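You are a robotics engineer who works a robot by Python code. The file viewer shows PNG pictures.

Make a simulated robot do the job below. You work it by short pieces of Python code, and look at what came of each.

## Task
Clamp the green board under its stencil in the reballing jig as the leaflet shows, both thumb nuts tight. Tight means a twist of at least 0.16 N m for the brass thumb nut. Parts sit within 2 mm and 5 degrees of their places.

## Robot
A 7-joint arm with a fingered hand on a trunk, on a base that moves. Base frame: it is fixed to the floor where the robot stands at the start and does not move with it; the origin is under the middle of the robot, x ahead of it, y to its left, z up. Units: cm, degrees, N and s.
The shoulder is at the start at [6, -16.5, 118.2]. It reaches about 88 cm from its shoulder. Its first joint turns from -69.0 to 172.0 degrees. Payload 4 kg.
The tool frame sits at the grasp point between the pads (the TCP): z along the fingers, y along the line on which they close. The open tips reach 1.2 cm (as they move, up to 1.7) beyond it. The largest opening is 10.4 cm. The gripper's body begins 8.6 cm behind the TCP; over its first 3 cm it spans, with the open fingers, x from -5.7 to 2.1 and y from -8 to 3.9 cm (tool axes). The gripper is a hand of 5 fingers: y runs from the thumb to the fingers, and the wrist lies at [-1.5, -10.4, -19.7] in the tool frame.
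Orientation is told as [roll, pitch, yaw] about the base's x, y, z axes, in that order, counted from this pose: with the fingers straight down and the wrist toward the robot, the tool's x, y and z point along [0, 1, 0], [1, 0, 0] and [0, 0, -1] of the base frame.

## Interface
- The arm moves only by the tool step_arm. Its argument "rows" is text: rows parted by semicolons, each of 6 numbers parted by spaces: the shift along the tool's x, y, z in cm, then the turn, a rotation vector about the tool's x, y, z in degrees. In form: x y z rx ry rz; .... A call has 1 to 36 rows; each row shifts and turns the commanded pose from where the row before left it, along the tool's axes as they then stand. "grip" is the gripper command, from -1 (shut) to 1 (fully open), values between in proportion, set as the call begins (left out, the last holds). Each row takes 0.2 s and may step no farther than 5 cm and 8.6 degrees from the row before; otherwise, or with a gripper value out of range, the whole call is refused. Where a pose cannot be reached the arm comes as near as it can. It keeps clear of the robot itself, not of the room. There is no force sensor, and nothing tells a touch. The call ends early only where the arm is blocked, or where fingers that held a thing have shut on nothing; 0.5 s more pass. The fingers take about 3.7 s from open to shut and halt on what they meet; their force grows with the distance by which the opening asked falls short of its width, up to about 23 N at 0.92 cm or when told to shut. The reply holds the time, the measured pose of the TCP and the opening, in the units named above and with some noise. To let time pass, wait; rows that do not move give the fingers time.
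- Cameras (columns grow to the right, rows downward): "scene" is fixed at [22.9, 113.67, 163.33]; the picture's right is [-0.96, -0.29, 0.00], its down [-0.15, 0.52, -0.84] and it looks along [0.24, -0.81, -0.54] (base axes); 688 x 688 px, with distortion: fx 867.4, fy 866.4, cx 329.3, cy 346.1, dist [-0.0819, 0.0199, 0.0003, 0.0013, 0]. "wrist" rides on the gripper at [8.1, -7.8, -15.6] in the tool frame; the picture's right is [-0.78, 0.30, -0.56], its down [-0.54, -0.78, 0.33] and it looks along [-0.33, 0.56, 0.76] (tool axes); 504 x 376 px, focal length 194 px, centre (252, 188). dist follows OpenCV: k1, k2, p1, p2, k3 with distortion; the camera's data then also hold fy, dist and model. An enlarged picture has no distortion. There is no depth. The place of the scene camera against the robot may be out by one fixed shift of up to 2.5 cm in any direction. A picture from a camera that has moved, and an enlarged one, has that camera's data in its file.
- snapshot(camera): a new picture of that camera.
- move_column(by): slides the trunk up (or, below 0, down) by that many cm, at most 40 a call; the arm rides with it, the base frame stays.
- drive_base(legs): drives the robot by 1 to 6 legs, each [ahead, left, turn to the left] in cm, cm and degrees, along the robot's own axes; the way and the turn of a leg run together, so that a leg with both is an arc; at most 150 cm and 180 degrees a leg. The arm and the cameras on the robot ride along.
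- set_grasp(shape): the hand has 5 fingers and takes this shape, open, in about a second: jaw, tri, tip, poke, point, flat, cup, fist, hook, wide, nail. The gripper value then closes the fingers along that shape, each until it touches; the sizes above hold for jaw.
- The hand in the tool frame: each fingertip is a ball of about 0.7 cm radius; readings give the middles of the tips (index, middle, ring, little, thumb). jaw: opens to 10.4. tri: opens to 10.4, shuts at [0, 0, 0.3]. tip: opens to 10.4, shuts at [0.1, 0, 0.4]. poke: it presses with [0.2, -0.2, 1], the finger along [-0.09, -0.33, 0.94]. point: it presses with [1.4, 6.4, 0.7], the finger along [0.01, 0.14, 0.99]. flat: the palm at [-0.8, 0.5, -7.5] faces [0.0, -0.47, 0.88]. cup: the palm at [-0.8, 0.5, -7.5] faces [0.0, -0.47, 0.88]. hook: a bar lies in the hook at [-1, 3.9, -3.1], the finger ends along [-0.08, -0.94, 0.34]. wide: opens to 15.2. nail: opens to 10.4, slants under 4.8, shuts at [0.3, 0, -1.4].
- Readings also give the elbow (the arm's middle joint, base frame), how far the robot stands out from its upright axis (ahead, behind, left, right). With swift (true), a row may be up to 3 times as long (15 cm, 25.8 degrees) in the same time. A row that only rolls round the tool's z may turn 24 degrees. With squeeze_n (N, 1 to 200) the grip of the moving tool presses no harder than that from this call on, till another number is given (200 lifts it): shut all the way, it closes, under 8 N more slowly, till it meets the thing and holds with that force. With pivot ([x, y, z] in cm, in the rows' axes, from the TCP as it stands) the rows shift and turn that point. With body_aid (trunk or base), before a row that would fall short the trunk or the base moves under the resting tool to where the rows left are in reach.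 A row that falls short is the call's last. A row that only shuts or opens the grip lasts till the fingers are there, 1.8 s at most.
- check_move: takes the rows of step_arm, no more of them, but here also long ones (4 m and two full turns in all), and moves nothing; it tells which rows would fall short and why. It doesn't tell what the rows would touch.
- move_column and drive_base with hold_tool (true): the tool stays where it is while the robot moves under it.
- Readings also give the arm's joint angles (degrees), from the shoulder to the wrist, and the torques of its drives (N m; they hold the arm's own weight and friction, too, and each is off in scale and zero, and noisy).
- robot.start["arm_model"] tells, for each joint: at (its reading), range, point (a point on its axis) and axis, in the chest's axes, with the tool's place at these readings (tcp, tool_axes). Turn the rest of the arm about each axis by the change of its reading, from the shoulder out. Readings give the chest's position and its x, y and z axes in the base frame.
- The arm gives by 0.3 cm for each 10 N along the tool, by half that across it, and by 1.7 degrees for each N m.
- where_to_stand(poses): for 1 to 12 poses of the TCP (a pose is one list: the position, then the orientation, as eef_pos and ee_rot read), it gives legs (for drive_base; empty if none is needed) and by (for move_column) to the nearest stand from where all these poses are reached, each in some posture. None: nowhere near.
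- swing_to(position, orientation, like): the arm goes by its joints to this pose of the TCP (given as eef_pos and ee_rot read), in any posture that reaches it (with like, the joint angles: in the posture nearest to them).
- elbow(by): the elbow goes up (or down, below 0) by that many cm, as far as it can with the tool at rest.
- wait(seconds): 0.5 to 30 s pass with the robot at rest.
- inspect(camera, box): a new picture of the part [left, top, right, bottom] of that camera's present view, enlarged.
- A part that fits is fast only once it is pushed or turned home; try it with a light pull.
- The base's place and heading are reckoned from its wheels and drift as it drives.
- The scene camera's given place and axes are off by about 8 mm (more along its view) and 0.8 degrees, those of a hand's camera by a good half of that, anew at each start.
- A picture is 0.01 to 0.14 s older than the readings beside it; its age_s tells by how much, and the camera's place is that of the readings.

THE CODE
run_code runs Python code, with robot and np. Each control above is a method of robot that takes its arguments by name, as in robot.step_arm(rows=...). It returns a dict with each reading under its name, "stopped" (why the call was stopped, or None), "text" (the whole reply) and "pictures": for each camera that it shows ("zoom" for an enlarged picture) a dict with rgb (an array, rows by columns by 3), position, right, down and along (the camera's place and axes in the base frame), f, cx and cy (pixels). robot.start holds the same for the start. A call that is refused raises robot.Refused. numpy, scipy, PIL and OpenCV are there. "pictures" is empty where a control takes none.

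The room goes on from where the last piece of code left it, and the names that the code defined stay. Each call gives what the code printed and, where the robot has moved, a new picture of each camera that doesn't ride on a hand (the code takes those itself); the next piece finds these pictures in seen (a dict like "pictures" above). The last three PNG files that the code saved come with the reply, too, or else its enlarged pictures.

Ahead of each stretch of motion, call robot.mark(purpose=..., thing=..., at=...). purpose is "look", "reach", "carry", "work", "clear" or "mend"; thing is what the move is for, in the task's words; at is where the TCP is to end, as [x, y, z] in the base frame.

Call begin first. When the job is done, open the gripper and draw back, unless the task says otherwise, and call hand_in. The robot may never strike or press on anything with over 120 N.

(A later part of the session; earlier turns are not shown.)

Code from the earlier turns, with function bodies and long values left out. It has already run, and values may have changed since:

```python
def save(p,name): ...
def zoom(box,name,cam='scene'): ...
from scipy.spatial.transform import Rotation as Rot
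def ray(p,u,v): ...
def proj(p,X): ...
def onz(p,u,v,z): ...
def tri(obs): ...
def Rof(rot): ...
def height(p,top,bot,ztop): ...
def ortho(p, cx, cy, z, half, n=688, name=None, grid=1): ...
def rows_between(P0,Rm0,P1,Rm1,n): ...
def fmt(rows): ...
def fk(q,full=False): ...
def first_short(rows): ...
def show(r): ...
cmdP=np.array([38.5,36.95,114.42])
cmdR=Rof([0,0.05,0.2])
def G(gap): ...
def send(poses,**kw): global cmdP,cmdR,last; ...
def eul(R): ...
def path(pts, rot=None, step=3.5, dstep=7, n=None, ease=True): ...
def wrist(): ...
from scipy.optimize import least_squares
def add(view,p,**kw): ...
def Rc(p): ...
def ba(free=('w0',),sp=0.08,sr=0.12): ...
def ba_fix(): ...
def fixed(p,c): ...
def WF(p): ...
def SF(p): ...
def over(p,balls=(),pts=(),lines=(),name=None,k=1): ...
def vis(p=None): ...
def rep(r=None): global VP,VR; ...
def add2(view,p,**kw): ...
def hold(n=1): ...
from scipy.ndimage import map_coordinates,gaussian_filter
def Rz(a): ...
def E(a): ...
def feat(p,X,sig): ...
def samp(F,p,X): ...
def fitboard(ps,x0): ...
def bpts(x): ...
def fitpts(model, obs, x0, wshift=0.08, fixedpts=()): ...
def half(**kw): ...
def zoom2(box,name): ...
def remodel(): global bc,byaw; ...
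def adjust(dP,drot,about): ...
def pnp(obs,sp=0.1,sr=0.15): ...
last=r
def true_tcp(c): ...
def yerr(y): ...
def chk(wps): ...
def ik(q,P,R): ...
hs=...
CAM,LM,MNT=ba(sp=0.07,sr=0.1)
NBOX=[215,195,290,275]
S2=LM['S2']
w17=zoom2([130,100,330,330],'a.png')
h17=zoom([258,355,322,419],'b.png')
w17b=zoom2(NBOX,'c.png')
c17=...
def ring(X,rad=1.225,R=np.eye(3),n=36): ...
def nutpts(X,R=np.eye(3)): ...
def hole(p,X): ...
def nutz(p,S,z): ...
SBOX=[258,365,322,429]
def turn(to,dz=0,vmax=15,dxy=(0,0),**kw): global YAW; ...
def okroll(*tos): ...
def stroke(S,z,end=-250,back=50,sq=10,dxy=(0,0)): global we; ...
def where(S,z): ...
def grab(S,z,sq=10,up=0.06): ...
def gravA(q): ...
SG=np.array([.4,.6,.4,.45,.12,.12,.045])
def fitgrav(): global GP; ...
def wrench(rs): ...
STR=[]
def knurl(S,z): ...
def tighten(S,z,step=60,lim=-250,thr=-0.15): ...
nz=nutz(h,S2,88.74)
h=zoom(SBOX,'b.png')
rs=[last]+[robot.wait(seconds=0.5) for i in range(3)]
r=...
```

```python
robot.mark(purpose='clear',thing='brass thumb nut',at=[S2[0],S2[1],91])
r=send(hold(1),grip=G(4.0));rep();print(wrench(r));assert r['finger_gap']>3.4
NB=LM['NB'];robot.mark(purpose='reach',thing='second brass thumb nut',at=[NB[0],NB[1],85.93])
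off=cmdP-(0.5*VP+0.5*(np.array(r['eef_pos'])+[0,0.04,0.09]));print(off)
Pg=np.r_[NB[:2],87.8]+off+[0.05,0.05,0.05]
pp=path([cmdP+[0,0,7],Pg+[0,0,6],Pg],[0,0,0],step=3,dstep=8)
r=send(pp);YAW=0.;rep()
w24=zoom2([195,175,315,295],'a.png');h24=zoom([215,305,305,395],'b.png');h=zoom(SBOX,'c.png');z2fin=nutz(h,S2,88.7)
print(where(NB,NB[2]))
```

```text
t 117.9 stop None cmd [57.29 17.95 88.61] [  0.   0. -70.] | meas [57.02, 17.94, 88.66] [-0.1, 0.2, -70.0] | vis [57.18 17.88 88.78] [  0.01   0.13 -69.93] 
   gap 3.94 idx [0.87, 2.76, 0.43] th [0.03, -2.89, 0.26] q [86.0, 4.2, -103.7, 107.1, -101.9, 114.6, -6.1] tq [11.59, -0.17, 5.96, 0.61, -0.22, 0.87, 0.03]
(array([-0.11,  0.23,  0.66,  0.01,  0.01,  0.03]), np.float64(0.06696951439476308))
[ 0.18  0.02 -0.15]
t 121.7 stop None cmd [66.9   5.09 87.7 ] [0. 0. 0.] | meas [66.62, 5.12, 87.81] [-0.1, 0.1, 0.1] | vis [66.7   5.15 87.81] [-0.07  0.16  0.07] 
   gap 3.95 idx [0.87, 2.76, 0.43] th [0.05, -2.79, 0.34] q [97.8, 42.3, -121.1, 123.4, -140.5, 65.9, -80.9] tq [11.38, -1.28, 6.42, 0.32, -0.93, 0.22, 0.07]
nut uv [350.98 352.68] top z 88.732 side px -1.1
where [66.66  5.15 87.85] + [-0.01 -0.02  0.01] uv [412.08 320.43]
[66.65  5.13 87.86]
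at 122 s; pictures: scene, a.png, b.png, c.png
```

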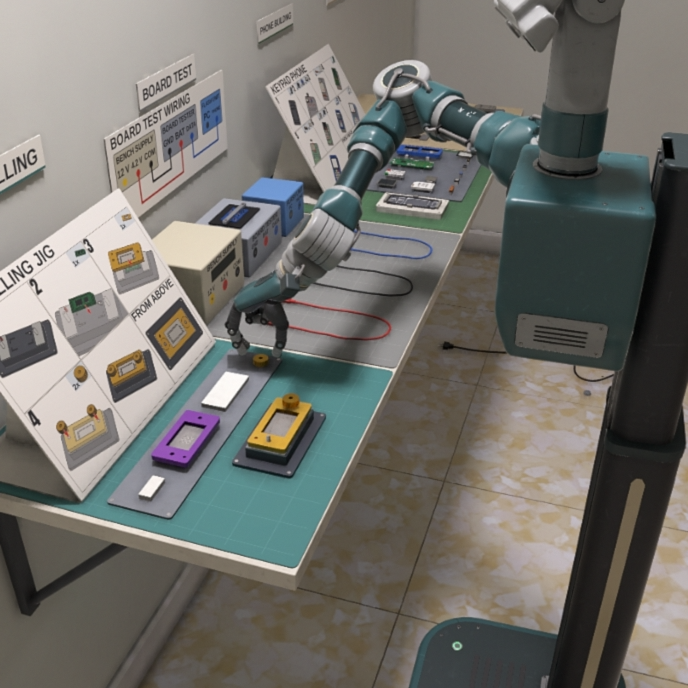

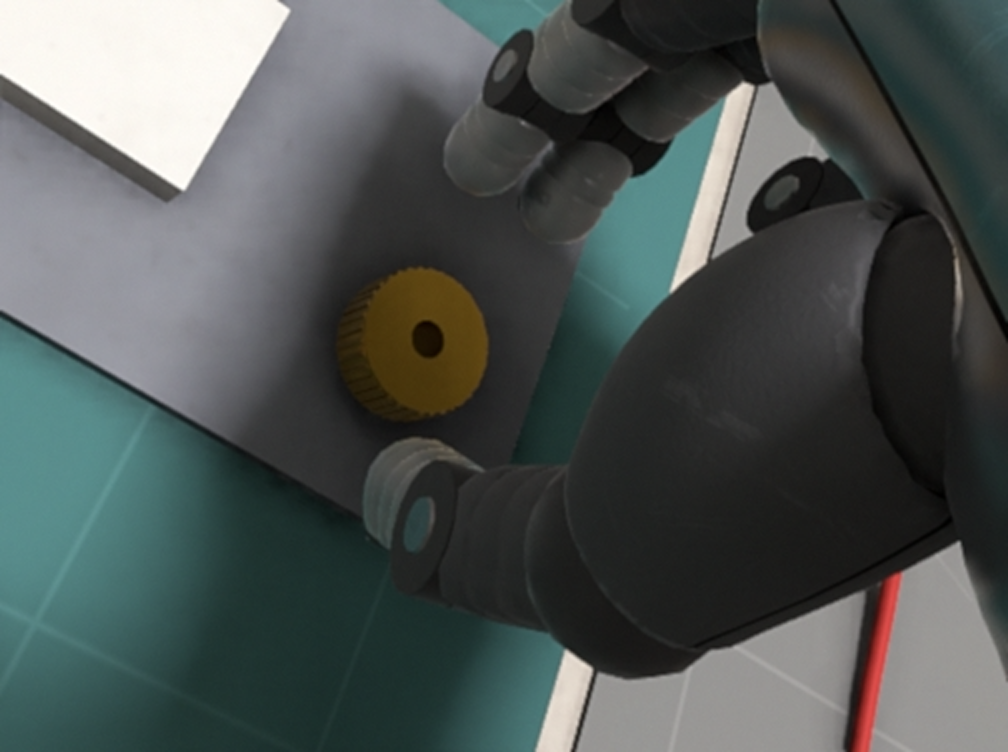

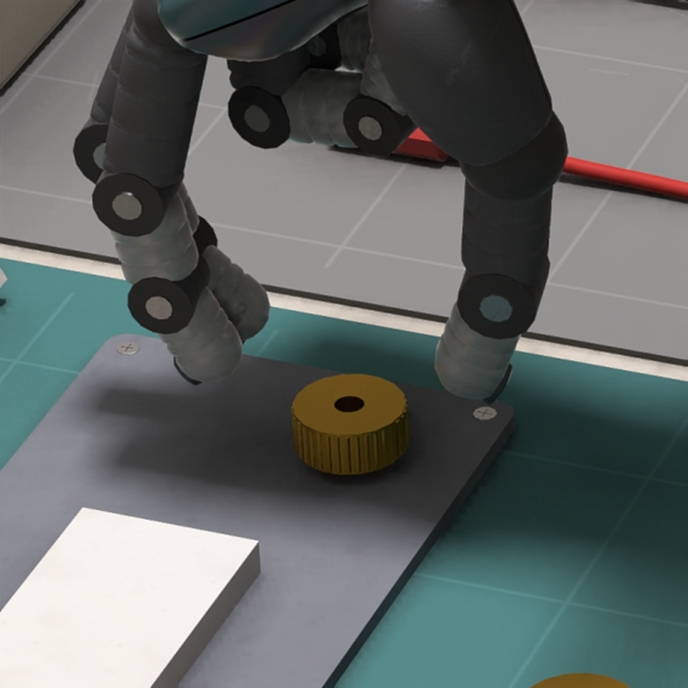

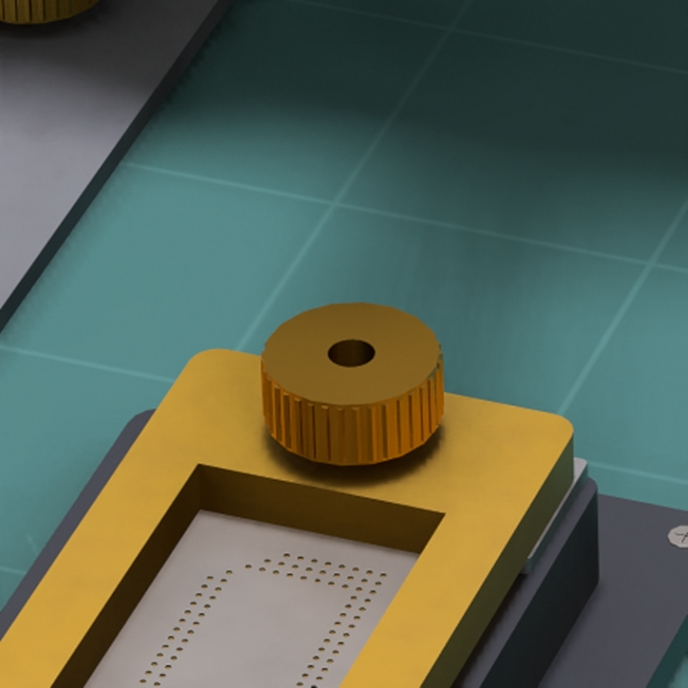

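```python
def wrench2(rs,pm=0.3):
    q=np.mean([r['joint angles'] for r in rs],0);e=np.mean([r['joint torques'] for r in rs],0)-gravA(q)@GP
    p,Rt,J,_=fk(q,True);J[:3]/=100;sg=np.hypot(SG*np.sqrt(.25+.75/len(rs)),0.05*e);A=J.T/sg[:,None];H=A.T@A+np.diag(1/np.array([10,10,10,pm,pm,1])**2)
    x=np.linalg.solve(H,A.T@(e/sg));return x,np.sqrt(np.linalg.inv(H)[5,5])
print(wrench2(rs))
d=np.r_[NB[:2],85.95]-np.array([66.65,5.13,87.86])
r=send(path([cmdP+d],n=4));rep();print(wrench(r))
r=send(hold(1),grip=-1,squeeze_n=10);rep();print(r['fingertips'],wrench(r))
w25=zoom2(NBOX,'a.png');h25=zoom([225,325,295,395],'b.png')
S1=LM['S1'];o_=np.array([0.2,0,0])
print(chk([(cmdP+[0,0,5],10),(S1+o_+[0,0,2],50)]+[(S1+o_+[0,0,.6],50-20*i) for i in range(0,16)]+[(S1+o_+[0,0,.6],-250+20*i) for i in range(1,16)]))
```

```text
(array([-5.36, -4.15,  2.33,  0.07,  0.23, -0.43]), np.float64(0.1073548534963778))
t 122.9 stop None cmd [66.91  4.97 85.79] [0. 0. 0.] | meas [66.82, 4.93, 85.96] [-0.1, 0.1, 0.1] | vis [66.7   4.93 85.95] [-0.04  0.25  0.03] 
   gap 3.95 idx [0.87, 2.76, 0.43] th [0.05, -2.79, 0.34] q [95.2, 41.9, -121.8, 122.0, -143.5, 65.0, -79.9] tq [10.64, -0.64, 6.09, 0.6, -1.09, 0.14, 0.06]
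(array([ 0.44,  0.25, -0.31, -0.  , -0.01,  0.01]), np.float64(0.06241633586959759))
t 124.6 stop None cmd [66.91  4.97 85.79] [0. 0. 0.] | meas [66.83, 4.92, 85.98] [-0.1, 0.1, 0.1] | vis [66.72  4.92 85.97] [-0.03  0.23 -0.01] 
   gap 1.38 idx [0.92, 1.27, 0.53] th [-0.06, -1.77, 0.32] q [95.2, 41.9, -121.8, 122.0, -143.5, 65.0, -79.9] tq [10.65, -0.84, 5.88, 0.56, -1.14, 0.12, 0.05]
[[0.92, 1.27, 0.53], [-0.82, 1.17, 0.42], [-2.52, -0.77, -5.93], [-3.61, -0.74, -6.62], [-0.06, -1.77, 0.32]] (array([ 0.8 ,  0.36, -0.76, -0.  , -0.01,  0.03]), np.float64(0.06241633586959759))
(None, '')
at 125 s; pictures: scene, a.png, b.png
```

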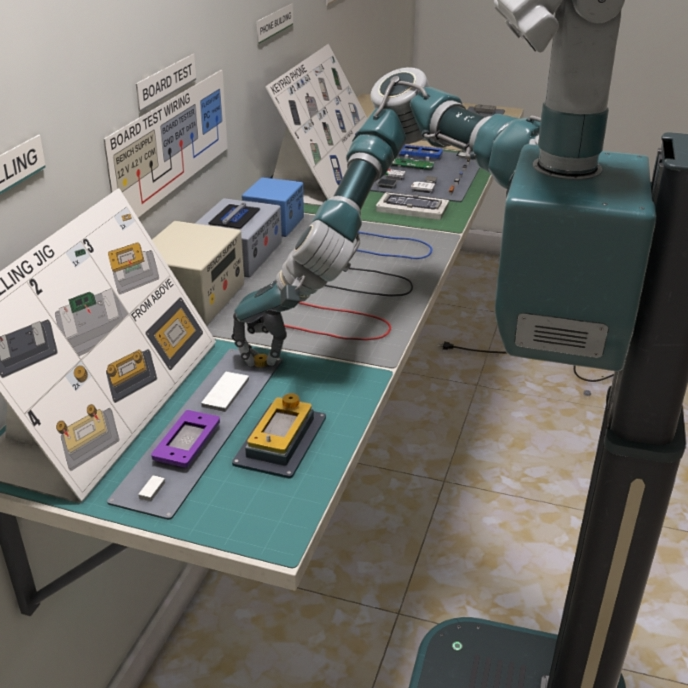

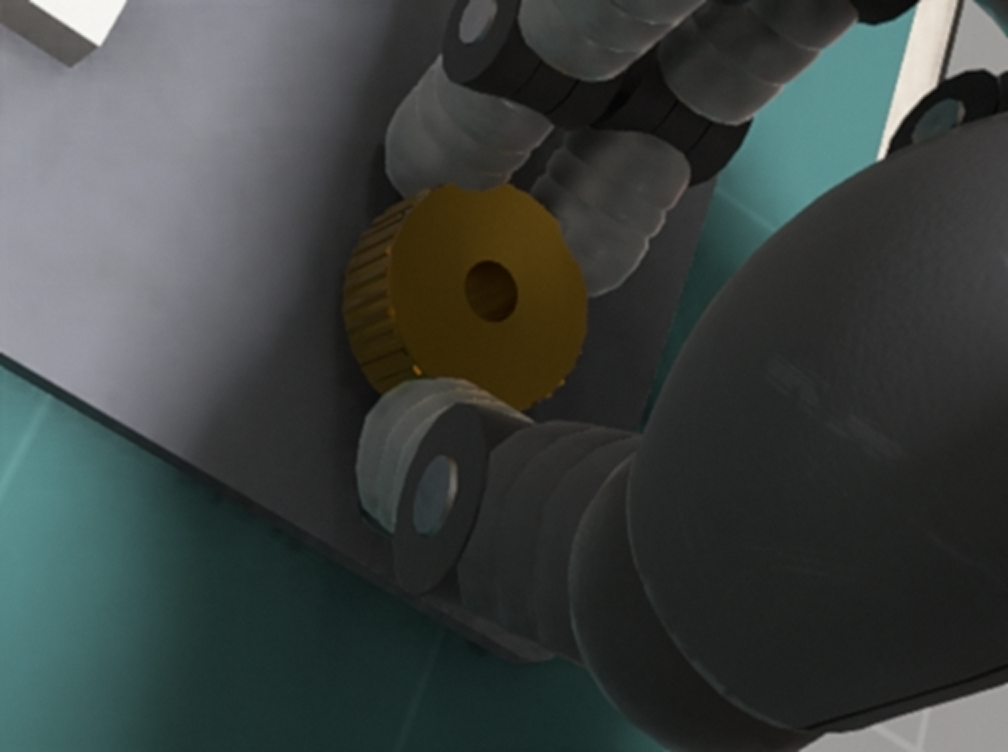

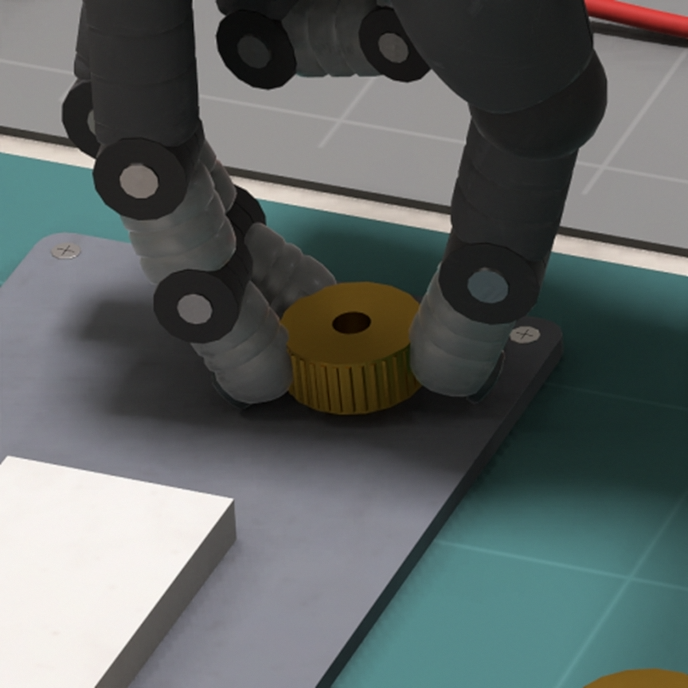

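```python
robot.mark(purpose='carry',thing='second brass thumb nut',at=[S1[0],S1[1],89.25])
Pg=np.r_[S1[:2],90.25]+[0.18,-0.08,-0.19]
pp=path([cmdP+[0,0,8],Pg+[0,0,4],Pg],[0,0,50],step=3)
print([tuple(p.round(1).tolist()) for p,_ in pp if 12<p[1]<23])
r=send(pp);YAW=50.;rep();print(r['fingertips'])
SB1=[237,397,301,461]
w26=zoom2([150,120,330,340],'a.png');h26=zoom(SB1,'b.png');w26b=zoom2(NBOX,'c.png')
```

```text
[(63.8, 12.3, 91.8), (62.6, 14.9, 92.3), (61.5, 17.6, 92.6), (60.4, 20.2, 92.6), (59.4, 22.5, 92.3)]
t 127.9 stop None cmd [57.56 26.7  90.06] [ 0.  0. 50.] | meas [57.21, 26.6, 90.14] [0.2, -0.1, 49.9] | vis [57.31 26.83 90.25] [ 0.14 -0.07 49.84] 
   gap 1.37 idx [0.89, 1.32, 0.52] th [0.11, -1.89, 0.26] q [98.9, 16.7, -115.7, 121.4, -134.7, 49.6, -103.8] tq [11.72, 1.02, 6.69, 0.29, -0.7, -0.24, 0.04]
[[0.89, 1.32, 0.52], [-0.82, 1.17, 0.42], [-2.57, -0.52, -6.6], [-3.72, -0.42, -6.95], [0.11, -1.89, 0.26]]
at 128 s; pictures: scene, a.png, b.png, c.png
```

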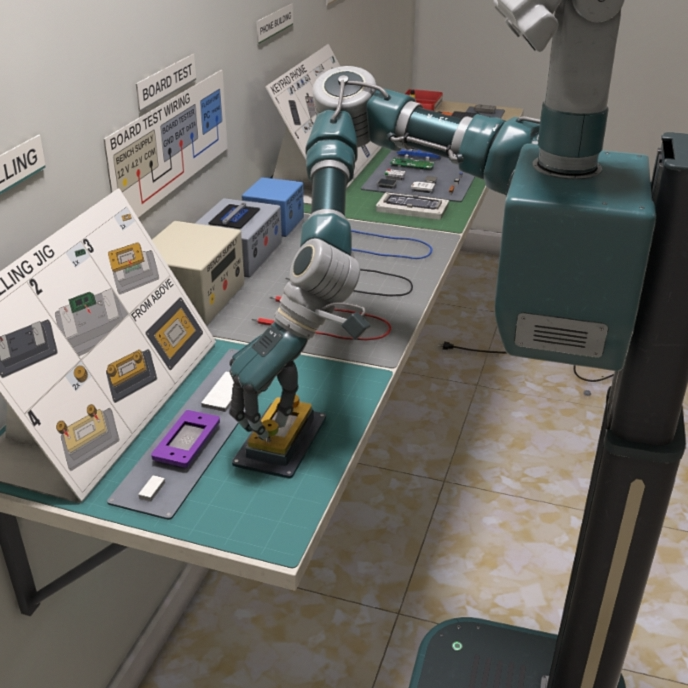

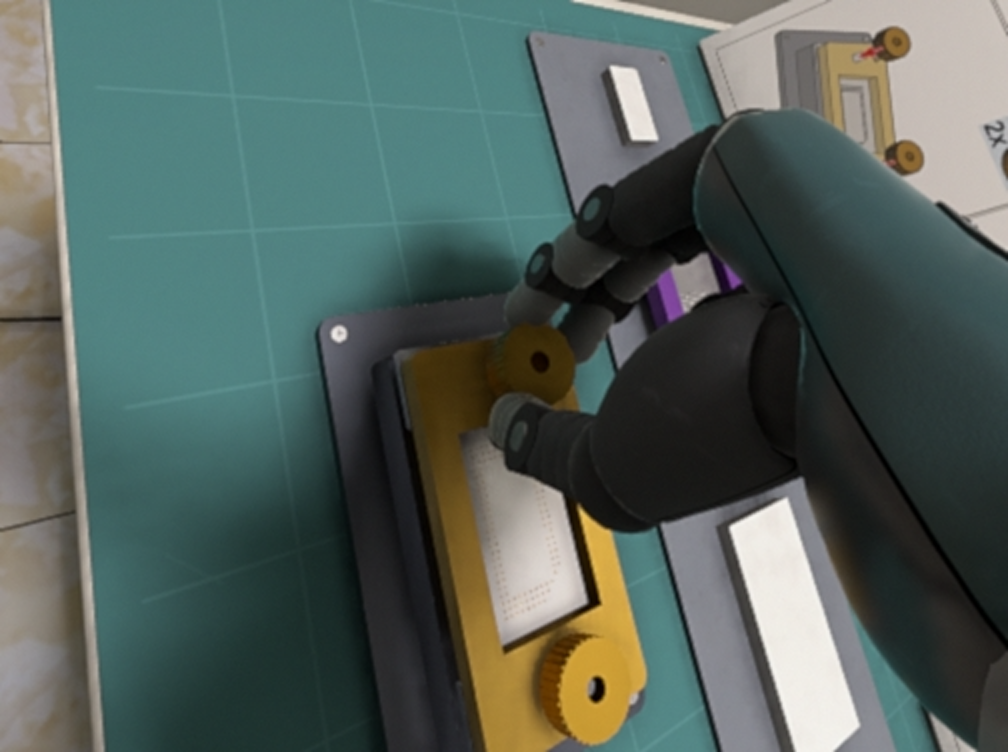

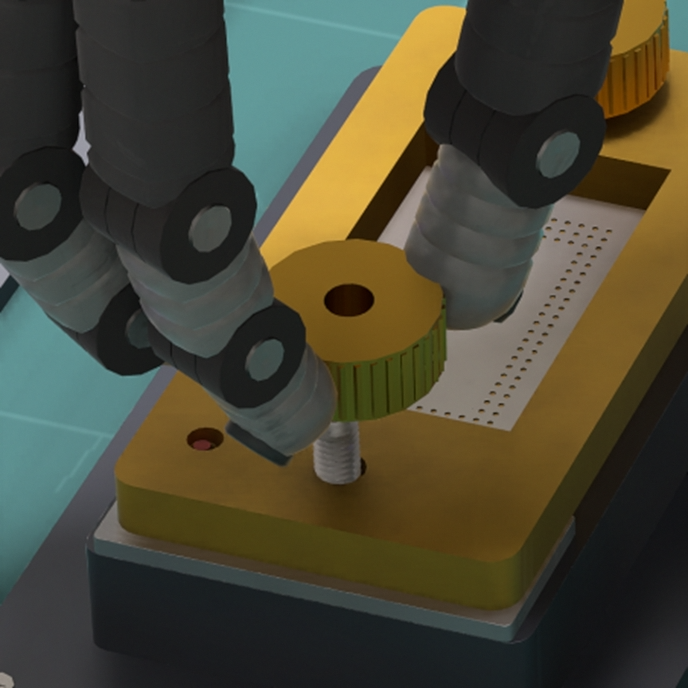

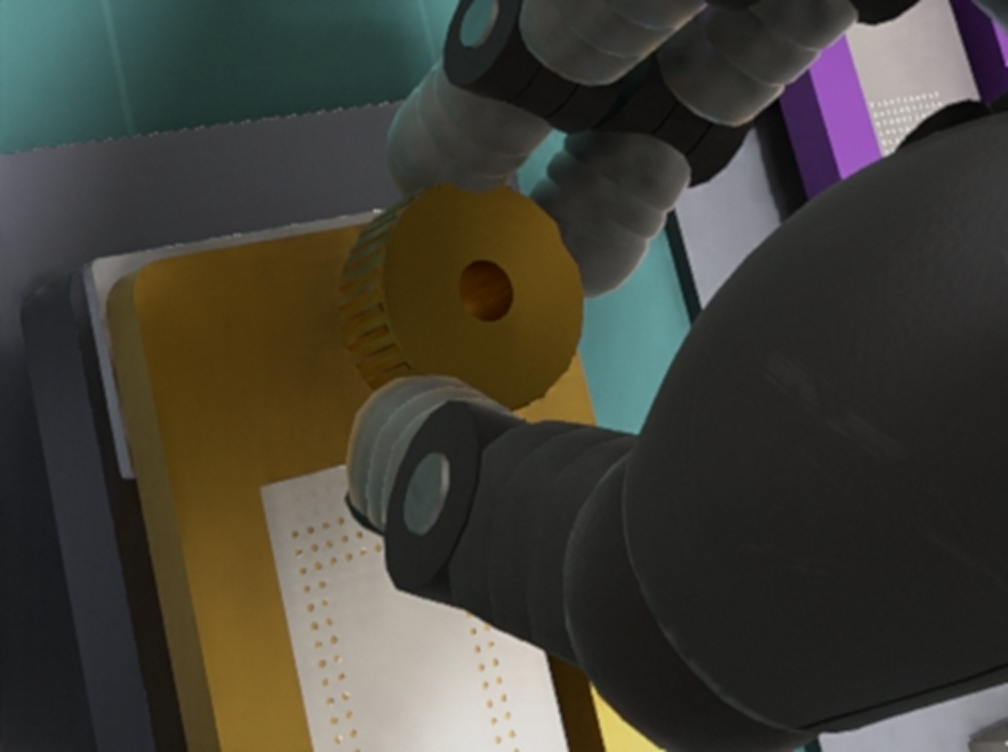

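```python
LM['NUT2']=np.r_[S2[:2],88.73]
c26=pnp([(w26,half(B=(338.5,334),NUT2=(597,688),T2=(541,42),T1=(662,60)))],sp=0.07,sr=0.1)
Xn,e=tri([(SF(h26),349,299.5),(fixed(w26b,c26),243.0,145.1)]);TP,TR=true_tcp(c26)
print(Xn,e,Xn-S1,'TCP',TP,'in hand',TR.T@(Xn-TP))
over(SF(h26),pts=nutpts(Xn),name='b.png');over(fixed(w26b,c26),pts=nutpts(Xn)+[onz(SF(h26),510,431,87.5)],name='a.png',k=2);
```

```text
pnp [-0.   -0.08  0.02 -0.05 -0.02 -0.04] 0.47
[57.12 26.71 90.17] [0.01, 0.01] [-0.25 -0.07  1.83] TCP [57.31 26.73 90.28] in hand [ 0.13 -0.14  0.1 ]
at 128 s; pictures: b.png, a.png
```

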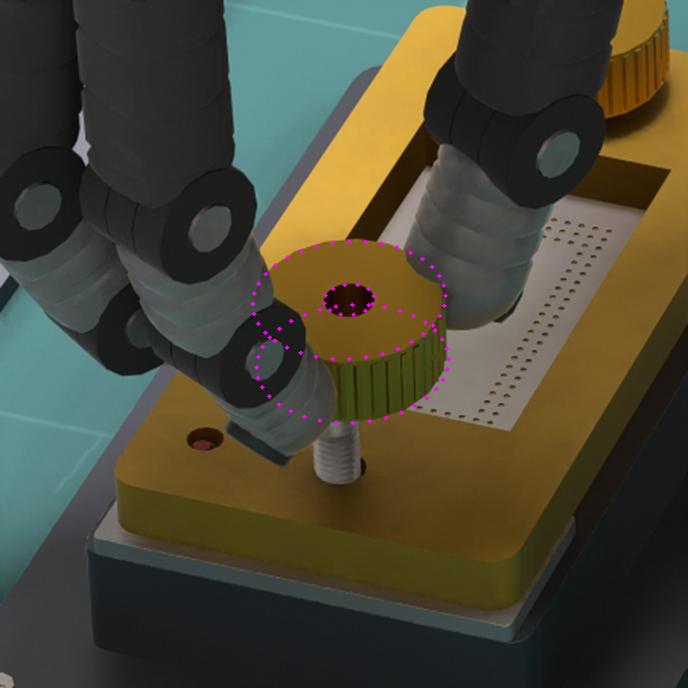

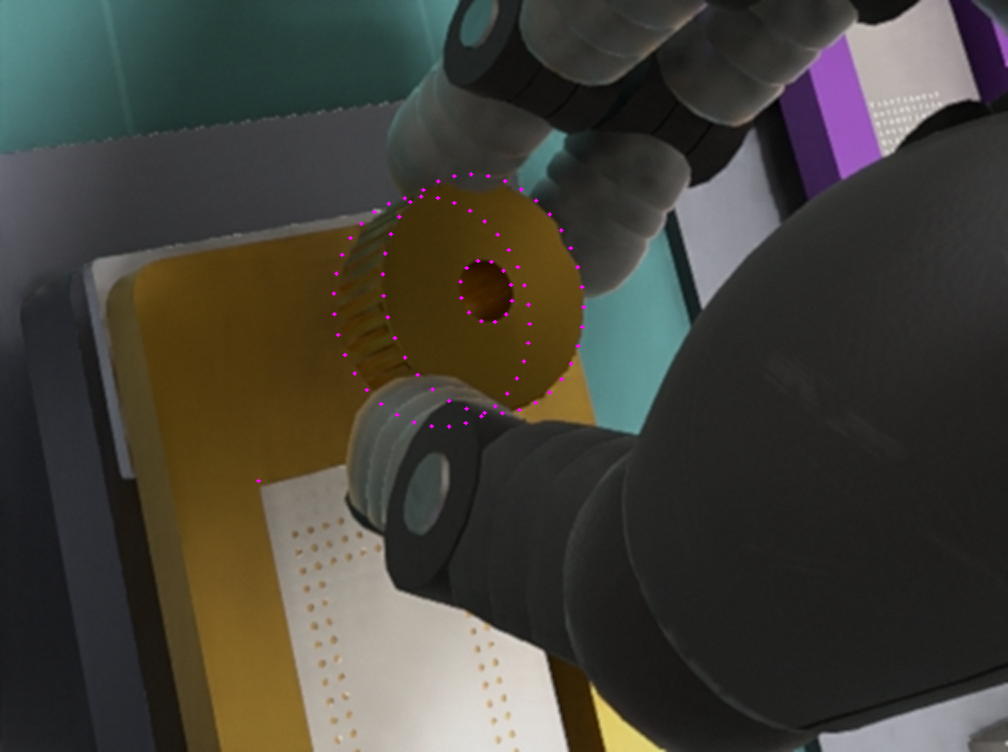

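```python
for k,a,b in(('V2',(393,388),(408,239)),('V1',(227,357),(495,222)),('V3',(492,226),(469,407))):
    LM[k]=onz(SF(hs),*a,87.51);print(k,LM[k],proj(fixed(w17,c17),LM[k])*2+.5,b)
LM['V4']=onz(SF(hs),333,193,87.51)
c26=pnp([(w26,half(B=(338.5,334),NUT2=(597,688),T2=(541,42),T1=(662,60),V3=(503,652),V4=(600,603))),(w26b,half(V2=(260,487)))],sp=0.07,sr=0.1)
Xn,e=tri([(SF(h26),349,299.5),(fixed(w26b,c26),243.0,145.1)]);TP,TR=true_tcp(c26);print(Xn-S1,e,TR.T@(Xn-TP))
def fitnut(ps,X):
    x=np.r_[X,0,0,1.2,1.0];t=np.linspace(0,2*np.pi,120,endpoint=False);U=np.c_[np.cos(t),np.sin(t),0*t]
    def curves(x):
        R=E([x[3],x[4],0]);return [x[:3]+U*x[5]@R.T,x[:3]+(U*x[5]-[0,0,x[6]])@R.T,x[:3]+U*0.315@R.T]
    for rng in(7,4,3):
        M=[]
        for p in ps:
            im=gaussian_filter(np.sqrt(p['rgb'].astype(float)),(1,1,0));sc=p['f']/np.linalg.norm(X-p['position']);d=np.arange(-rng,rng+.1,.25)*sc/75
            for ci,C in enumerate(curves(x)):
                uv=proj(p,C);T=np.roll(uv,-1,0)-np.roll(uv,1,0);N=np.c_[T[:,1],-T[:,0]];N/=np.linalg.norm(N,axis=1)[:,None];N*=np.sign(((uv-uv.mean(0))*N).sum(1))[:,None]
                for i in range(len(t)):
                    v=p['position']-X;v[2]=0
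                    if ci==1 and U[i]@v/np.linalg.norm(v)<0.3: continue
                    q=uv[i]+d[:,None]*N[i];pr=np.stack([map_coordinates(im[...,c],[q[:,1],q[:,0]],order=1) for c in range(3)],1)
                    if ci<2 and pr[0,0]<1.6*pr[0,2]: continue
                    g=np.linalg.norm(np.gradient(pr,axis=0),axis=1);j=np.argmax(g)
                    if 0<j<len(d)-1 and g[j]>0.04: M.append((p,ci,i,q[j],N[i],sc))
        def res(x):
            C=curves(x);return np.r_[[(proj(p,C[ci][i])-q)@n/sc/0.01 for p,ci,i,q,n,sc in M],(x[6]-1.0)/0.005]
        x=least_squares(res,x,loss='cauchy').x
    print('nut',x,len(M));return x
fitnut([SF(h17),fixed(w17b,c17)],np.array([57.04,18.12,90.21]))
xn=fitnut([SF(h26),fixed(w26b,c26)],Xn);Rn=E([xn[3],xn[4],0]);print('bottom',xn[:3]-Rn@[0,0,1.22]-S1)
over(SF(h26),pts=nutpts(xn[:3],Rn),name='b.png');over(fixed(w26b,c26),pts=nutpts(xn[:3],Rn),name='a.png',k=2);
```

```text
V2 [55.43 25.36 87.51] [404.47 239.04] (408, 239)
V1 [59.01 25.33 87.51] [494.45 219.34] (495, 222)
V3 [55.21 19.6  87.51] [467.61 405.2 ] (469, 407)
pnp [-0.   -0.14 -0.03 -0.04 -0.05  0.04] 1.12
[-0.24 -0.11  1.79] [0.0, 0.0] [ 0.12 -0.14  0.1 ]
nut [57.04 18.12 90.21 -0.3  -0.08  1.19  1.  ] 448
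nut [57.13 26.67 90.13 -2.97 -2.12  1.19  1.  ] 430
bottom [-0.2  -0.17  0.57]
at 128 s; pictures: b.png, a.png
```

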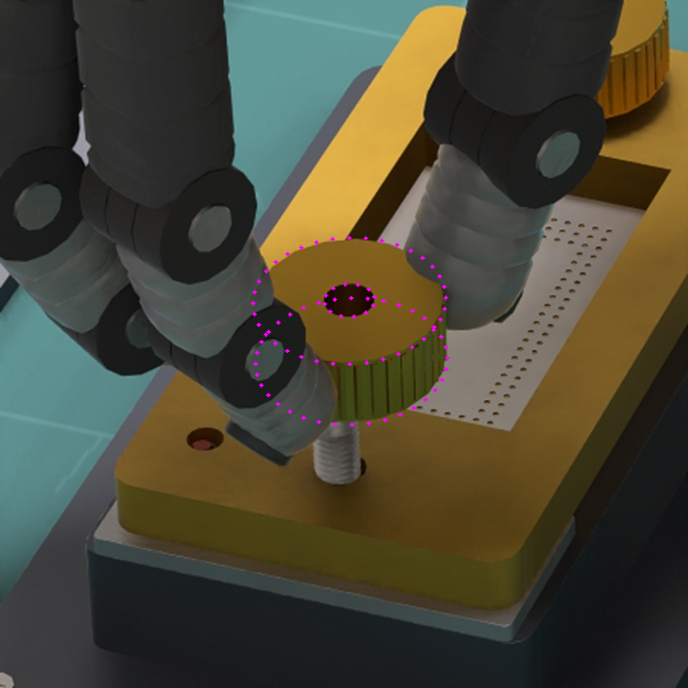

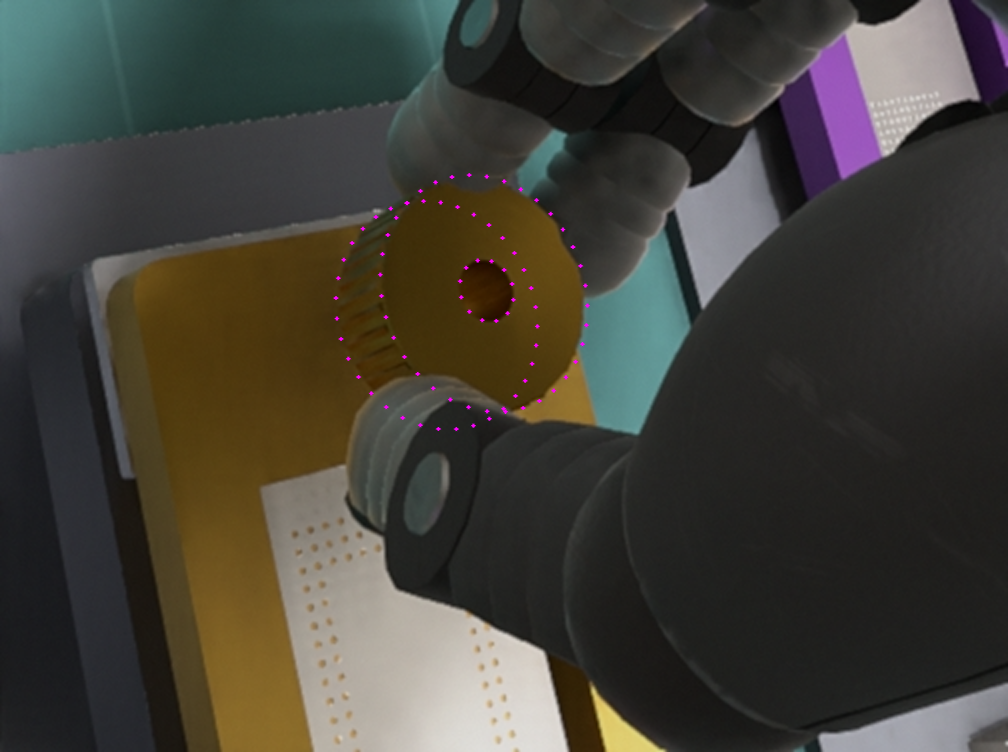

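```python
P,e=adjust([0.25,0.09,-0.3],[2.7,2.0,0],xn[:3]+[0,0.08,0])
pp=path([P],e,n=2,ease=False)+[(P+[0,0,-d],Rof(e)) for d in(0.15,0.35,0.55)]
r=send(pp);rep();print(wrench(r))
h27=zoom(SB1,'b.png');w27=zoom2(NBOX,'a.png');nz=nutz(h27,S1,89.3)
```

```text
t 129.4 stop None cmd [57.81 26.78 89.21] [ 3.27 -0.78 49.93] | meas [57.58, 26.75, 89.43] [3.3, -0.8, 49.8] | vis [57.64 26.83 89.42] [ 3.4  -0.68 49.8 ] 
   gap 1.36 idx [0.89, 1.32, 0.52] th [-0.02, -1.9, 0.27] q [96.8, 18.5, -115.8, 120.2, -135.7, 46.0, -104.3] tq [11.62, -0.15, 6.91, 0.14, -0.8, -0.22, 0.05]
(array([-0.13, -0.28,  0.67, -0.01, -0.01, -0.02]), np.float64(0.06445973662909413))
nut uv [326.86 350.14] top z 89.356 side px -4.2
at 129 s; pictures: scene, b.png, a.png
```

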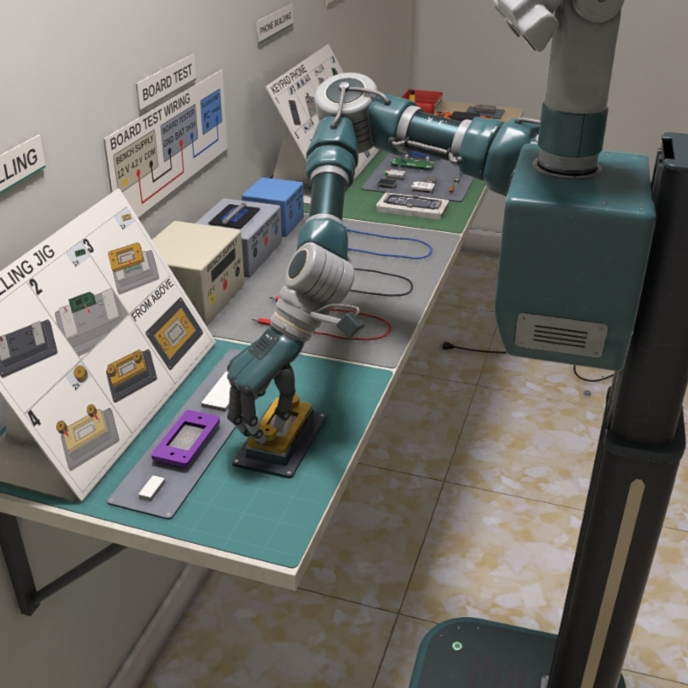

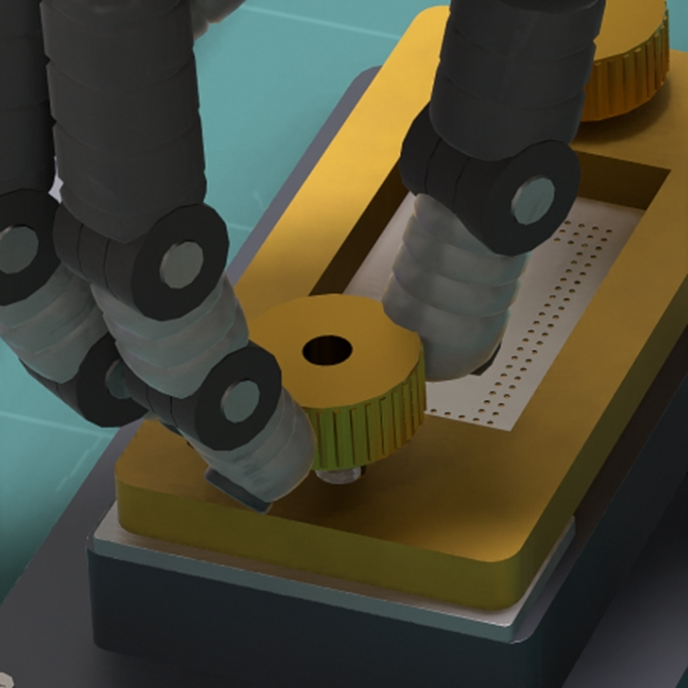

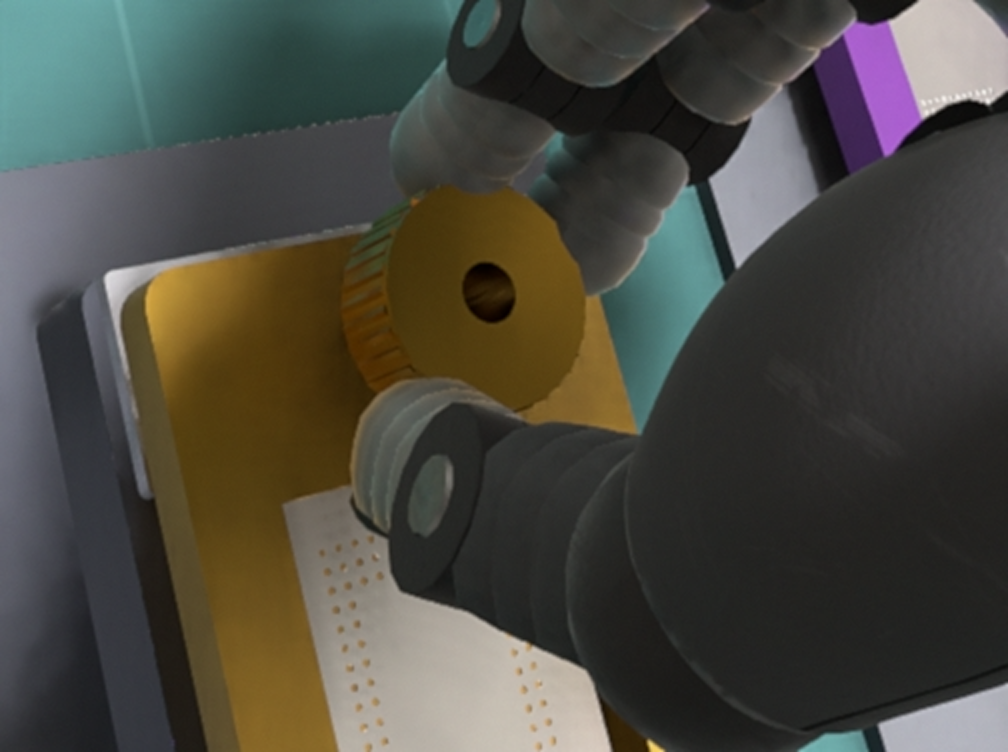

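```python
r=send([(cmdP+[-0.035,-0.01,-d],cmdR) for d in(0.17,0.32)]);rep();print(wrench(r))
h28=zoom(SB1,'b.png');w28=zoom2(NBOX,'a.png');nz=nutz(h28,S1,89.13)
fitnut([SF(h28)],np.r_[S1[:2],nz]);
```

```text
t 130.4 stop None cmd [57.78 26.77 88.89] [ 3.27 -0.78 49.93] | meas [57.61, 26.86, 89.19] [3.3, -0.9, 49.8] | vis [57.52 26.72 89.17] [ 3.28 -0.88 49.89] 
   gap 1.36 idx [0.89, 1.32, 0.52] th [-0.02, -1.9, 0.27] q [96.3, 18.5, -115.9, 120.2, -136.4, 46.1, -104.1] tq [10.59, 0.42, 5.6, 0.52, -0.53, -0.23, 0.1]
(array([-0.91, -0.5 , -1.7 ,  0.  ,  0.  , -0.09]), np.float64(0.06451034968016567))
nut uv [331.25 363.43] top z 89.142 side px -0.6
nut [57.72 25.94 88.45  0.04 -0.34  1.2   1.02] 221
at 130 s; pictures: scene, b.png, a.png
```

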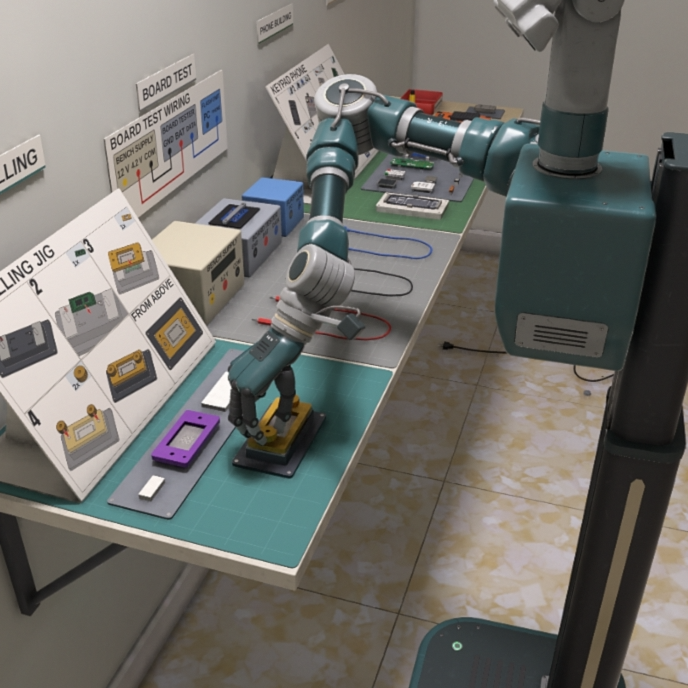

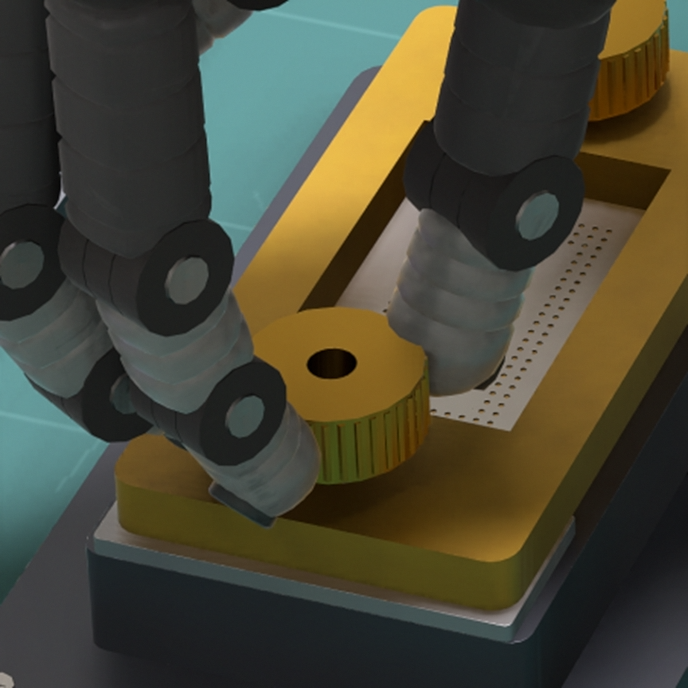

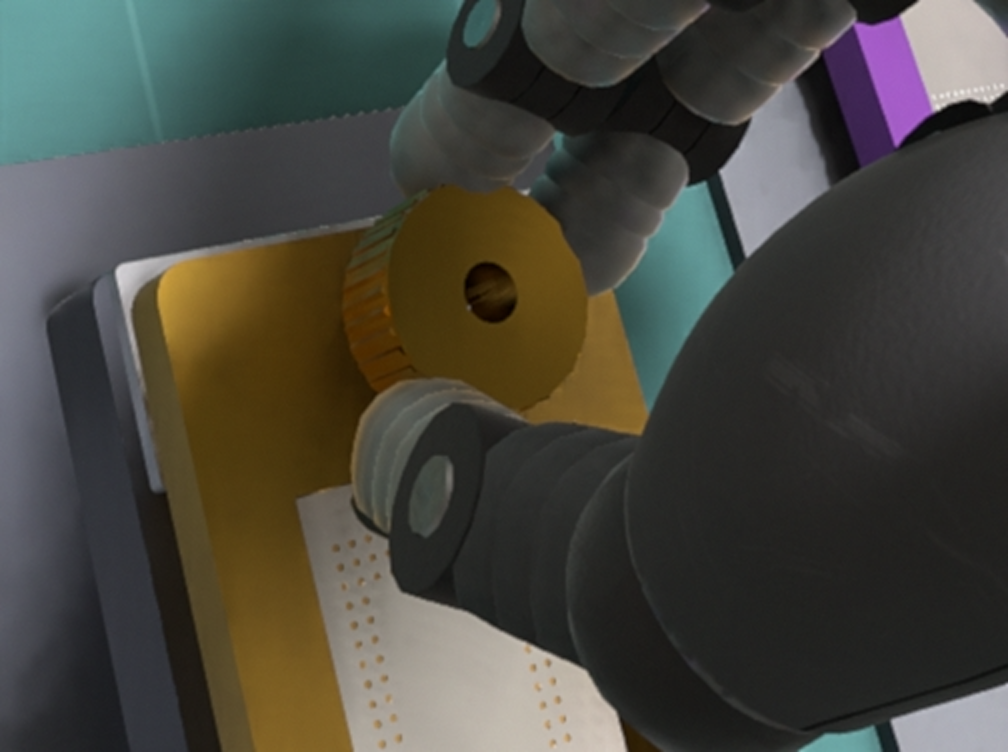

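```python
robot.mark(purpose='work',thing='second brass thumb nut',at=[S1[0],S1[1],88.85])
def torows(poses):
    rows=[];P,R=cmdP.copy(),cmdR.copy()
    for p,Rn in poses:
        rows.append(list(R.T@(p-P))+list(np.degrees(Rot.from_matrix(R.T@Rn).as_rotvec())));P,R=p,Rn
    return rows
nh=np.array([0.09,-0.12,0.1]);C0=cmdP+cmdR@nh
v=np.r_[0.6,np.ones(34),0.6];ang=-np.cumsum(v)/v.sum()*300
pp=[(C0+[0,0,-0.02+a/3600]-Rz(a)@cmdR@nh,Rz(a)@cmdR) for a in ang]
k=first_short(torows(pp));print(k,abs(np.diff(ang)).max())
if k[0] is None:
    r=send(pp);YAW=-250.;rep();print(wrench(r));w29=zoom2(NBOX,'a.png')
```

```text
(None, '') 8.522727272727309
t 138.1 stop None cmd [57.68 26.88 88.78] [  3.27  -0.78 109.93] | meas [57.41, 26.78, 89.1] [3.6, -1.2, 109.6] | vis [57.43 26.92 89.07] [  3.73  -1.24 109.51] 
   gap 1.32 idx [0.89, 1.32, 0.52] th [-0.11, -1.74, 0.31] q [75.9, 20.9, -90.6, 99.0, -78.6, 56.6, 141.9] tq [11.43, 0.29, 6.1, 2.2, 0.27, -0.42, 0.05]
(array([-0.25, -0.59, -2.43,  0.  , -0.01, -0.04]), np.float64(0.06852063624677619))
at 138 s; pictures: scene, a.png
```

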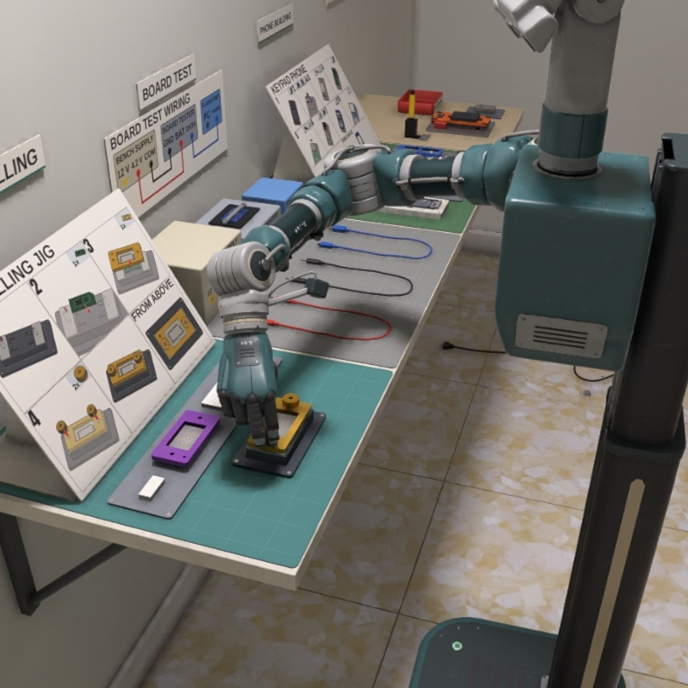

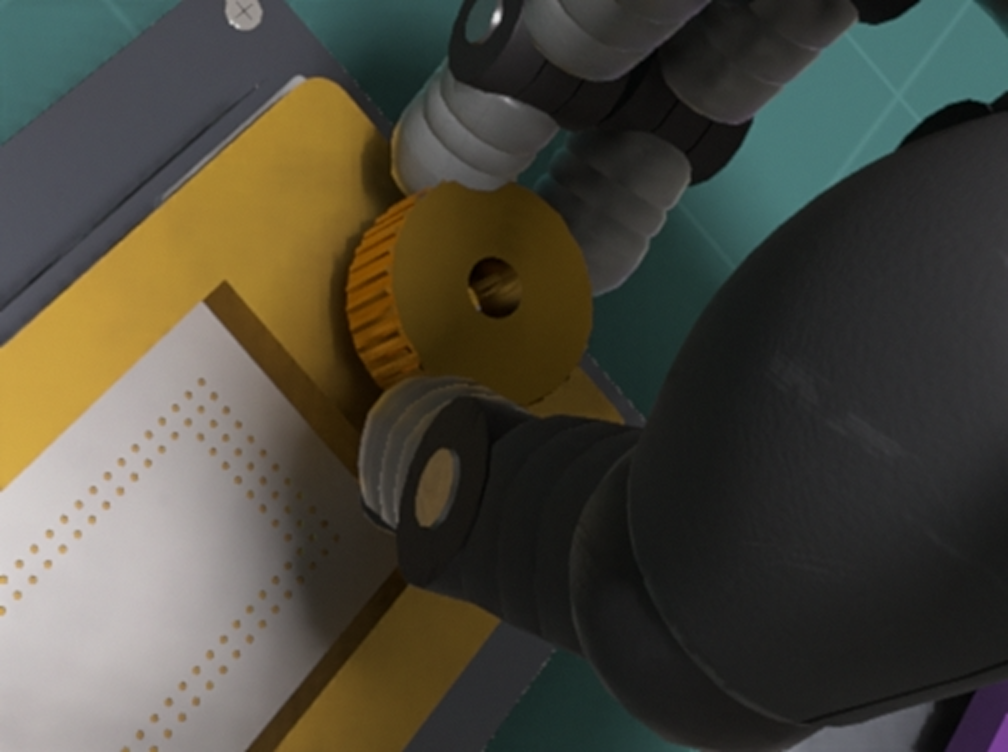

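```python
r=send(hold(1),grip=G(3.5));rep();assert r['finger_gap']>3.2
dxy=(C0-cmdP)[:2];Pt=cmdP+np.r_[dxy,0.08]
k=chk([(Pt,-245)]+[(Pt,y) for y in np.linspace(-245,70,17)[1:]]+[(Pt,y) for y in np.linspace(70,-255,18)[1:]]);print(k)
BACK=70 if k[0] is None else 50
r=turn(BACK,vmax=20,dz=0.08,dxy=dxy);rep();print(r['elbow'])
h=zoom(SB1,'b.png');nz=nutz(h,S1,89.06);print(where(S1,nz));w30=zoom2(NBOX,'a.png')
```

```text
t 139.8 stop None cmd [57.68 26.88 88.78] [  3.27  -0.78 109.93] | meas [57.41, 26.94, 88.93] [3.5, -1.1, 109.9] | vis [57.43 26.74 88.95] [  3.63  -1.12 109.7 ] 
   gap 3.51 idx [0.89, 2.36, 0.39] th [-0.03, -2.6, 0.31] q [75.8, 20.9, -90.6, 99.0, -78.6, 56.6, 141.7] tq [12.37, -0.98, 7.49, 1.67, 0.58, -0.61, 0.03]
(None, '')
t 143.9 stop None cmd [57.63 26.74 88.86] [ 0.  0. 70.] | meas [57.2, 26.63, 89.05] [-0.1, 0.2, 70.3] | vis [57.22 26.74 89.13] [-0.1   0.14 70.1 ] 
   gap 3.51 idx [0.89, 2.36, 0.39] th [-0.03, -2.6, 0.31] q [97.5, 19.3, -116.7, 116.5, -123.1, 34.8, -134.4] tq [11.86, 0.76, 6.69, -0.4, -0.38, -0.7, -0.01]
[55.99, -12.45, 122.45]
nut uv [331.79 368.54] top z 89.058 side px -0.4
where [57.21 26.7  89.14] + [0.06 0.05 0.05] uv [506.37 283.7 ]
[57.27 26.75 89.19]
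at 144 s; pictures: scene, b.png, a.png
```

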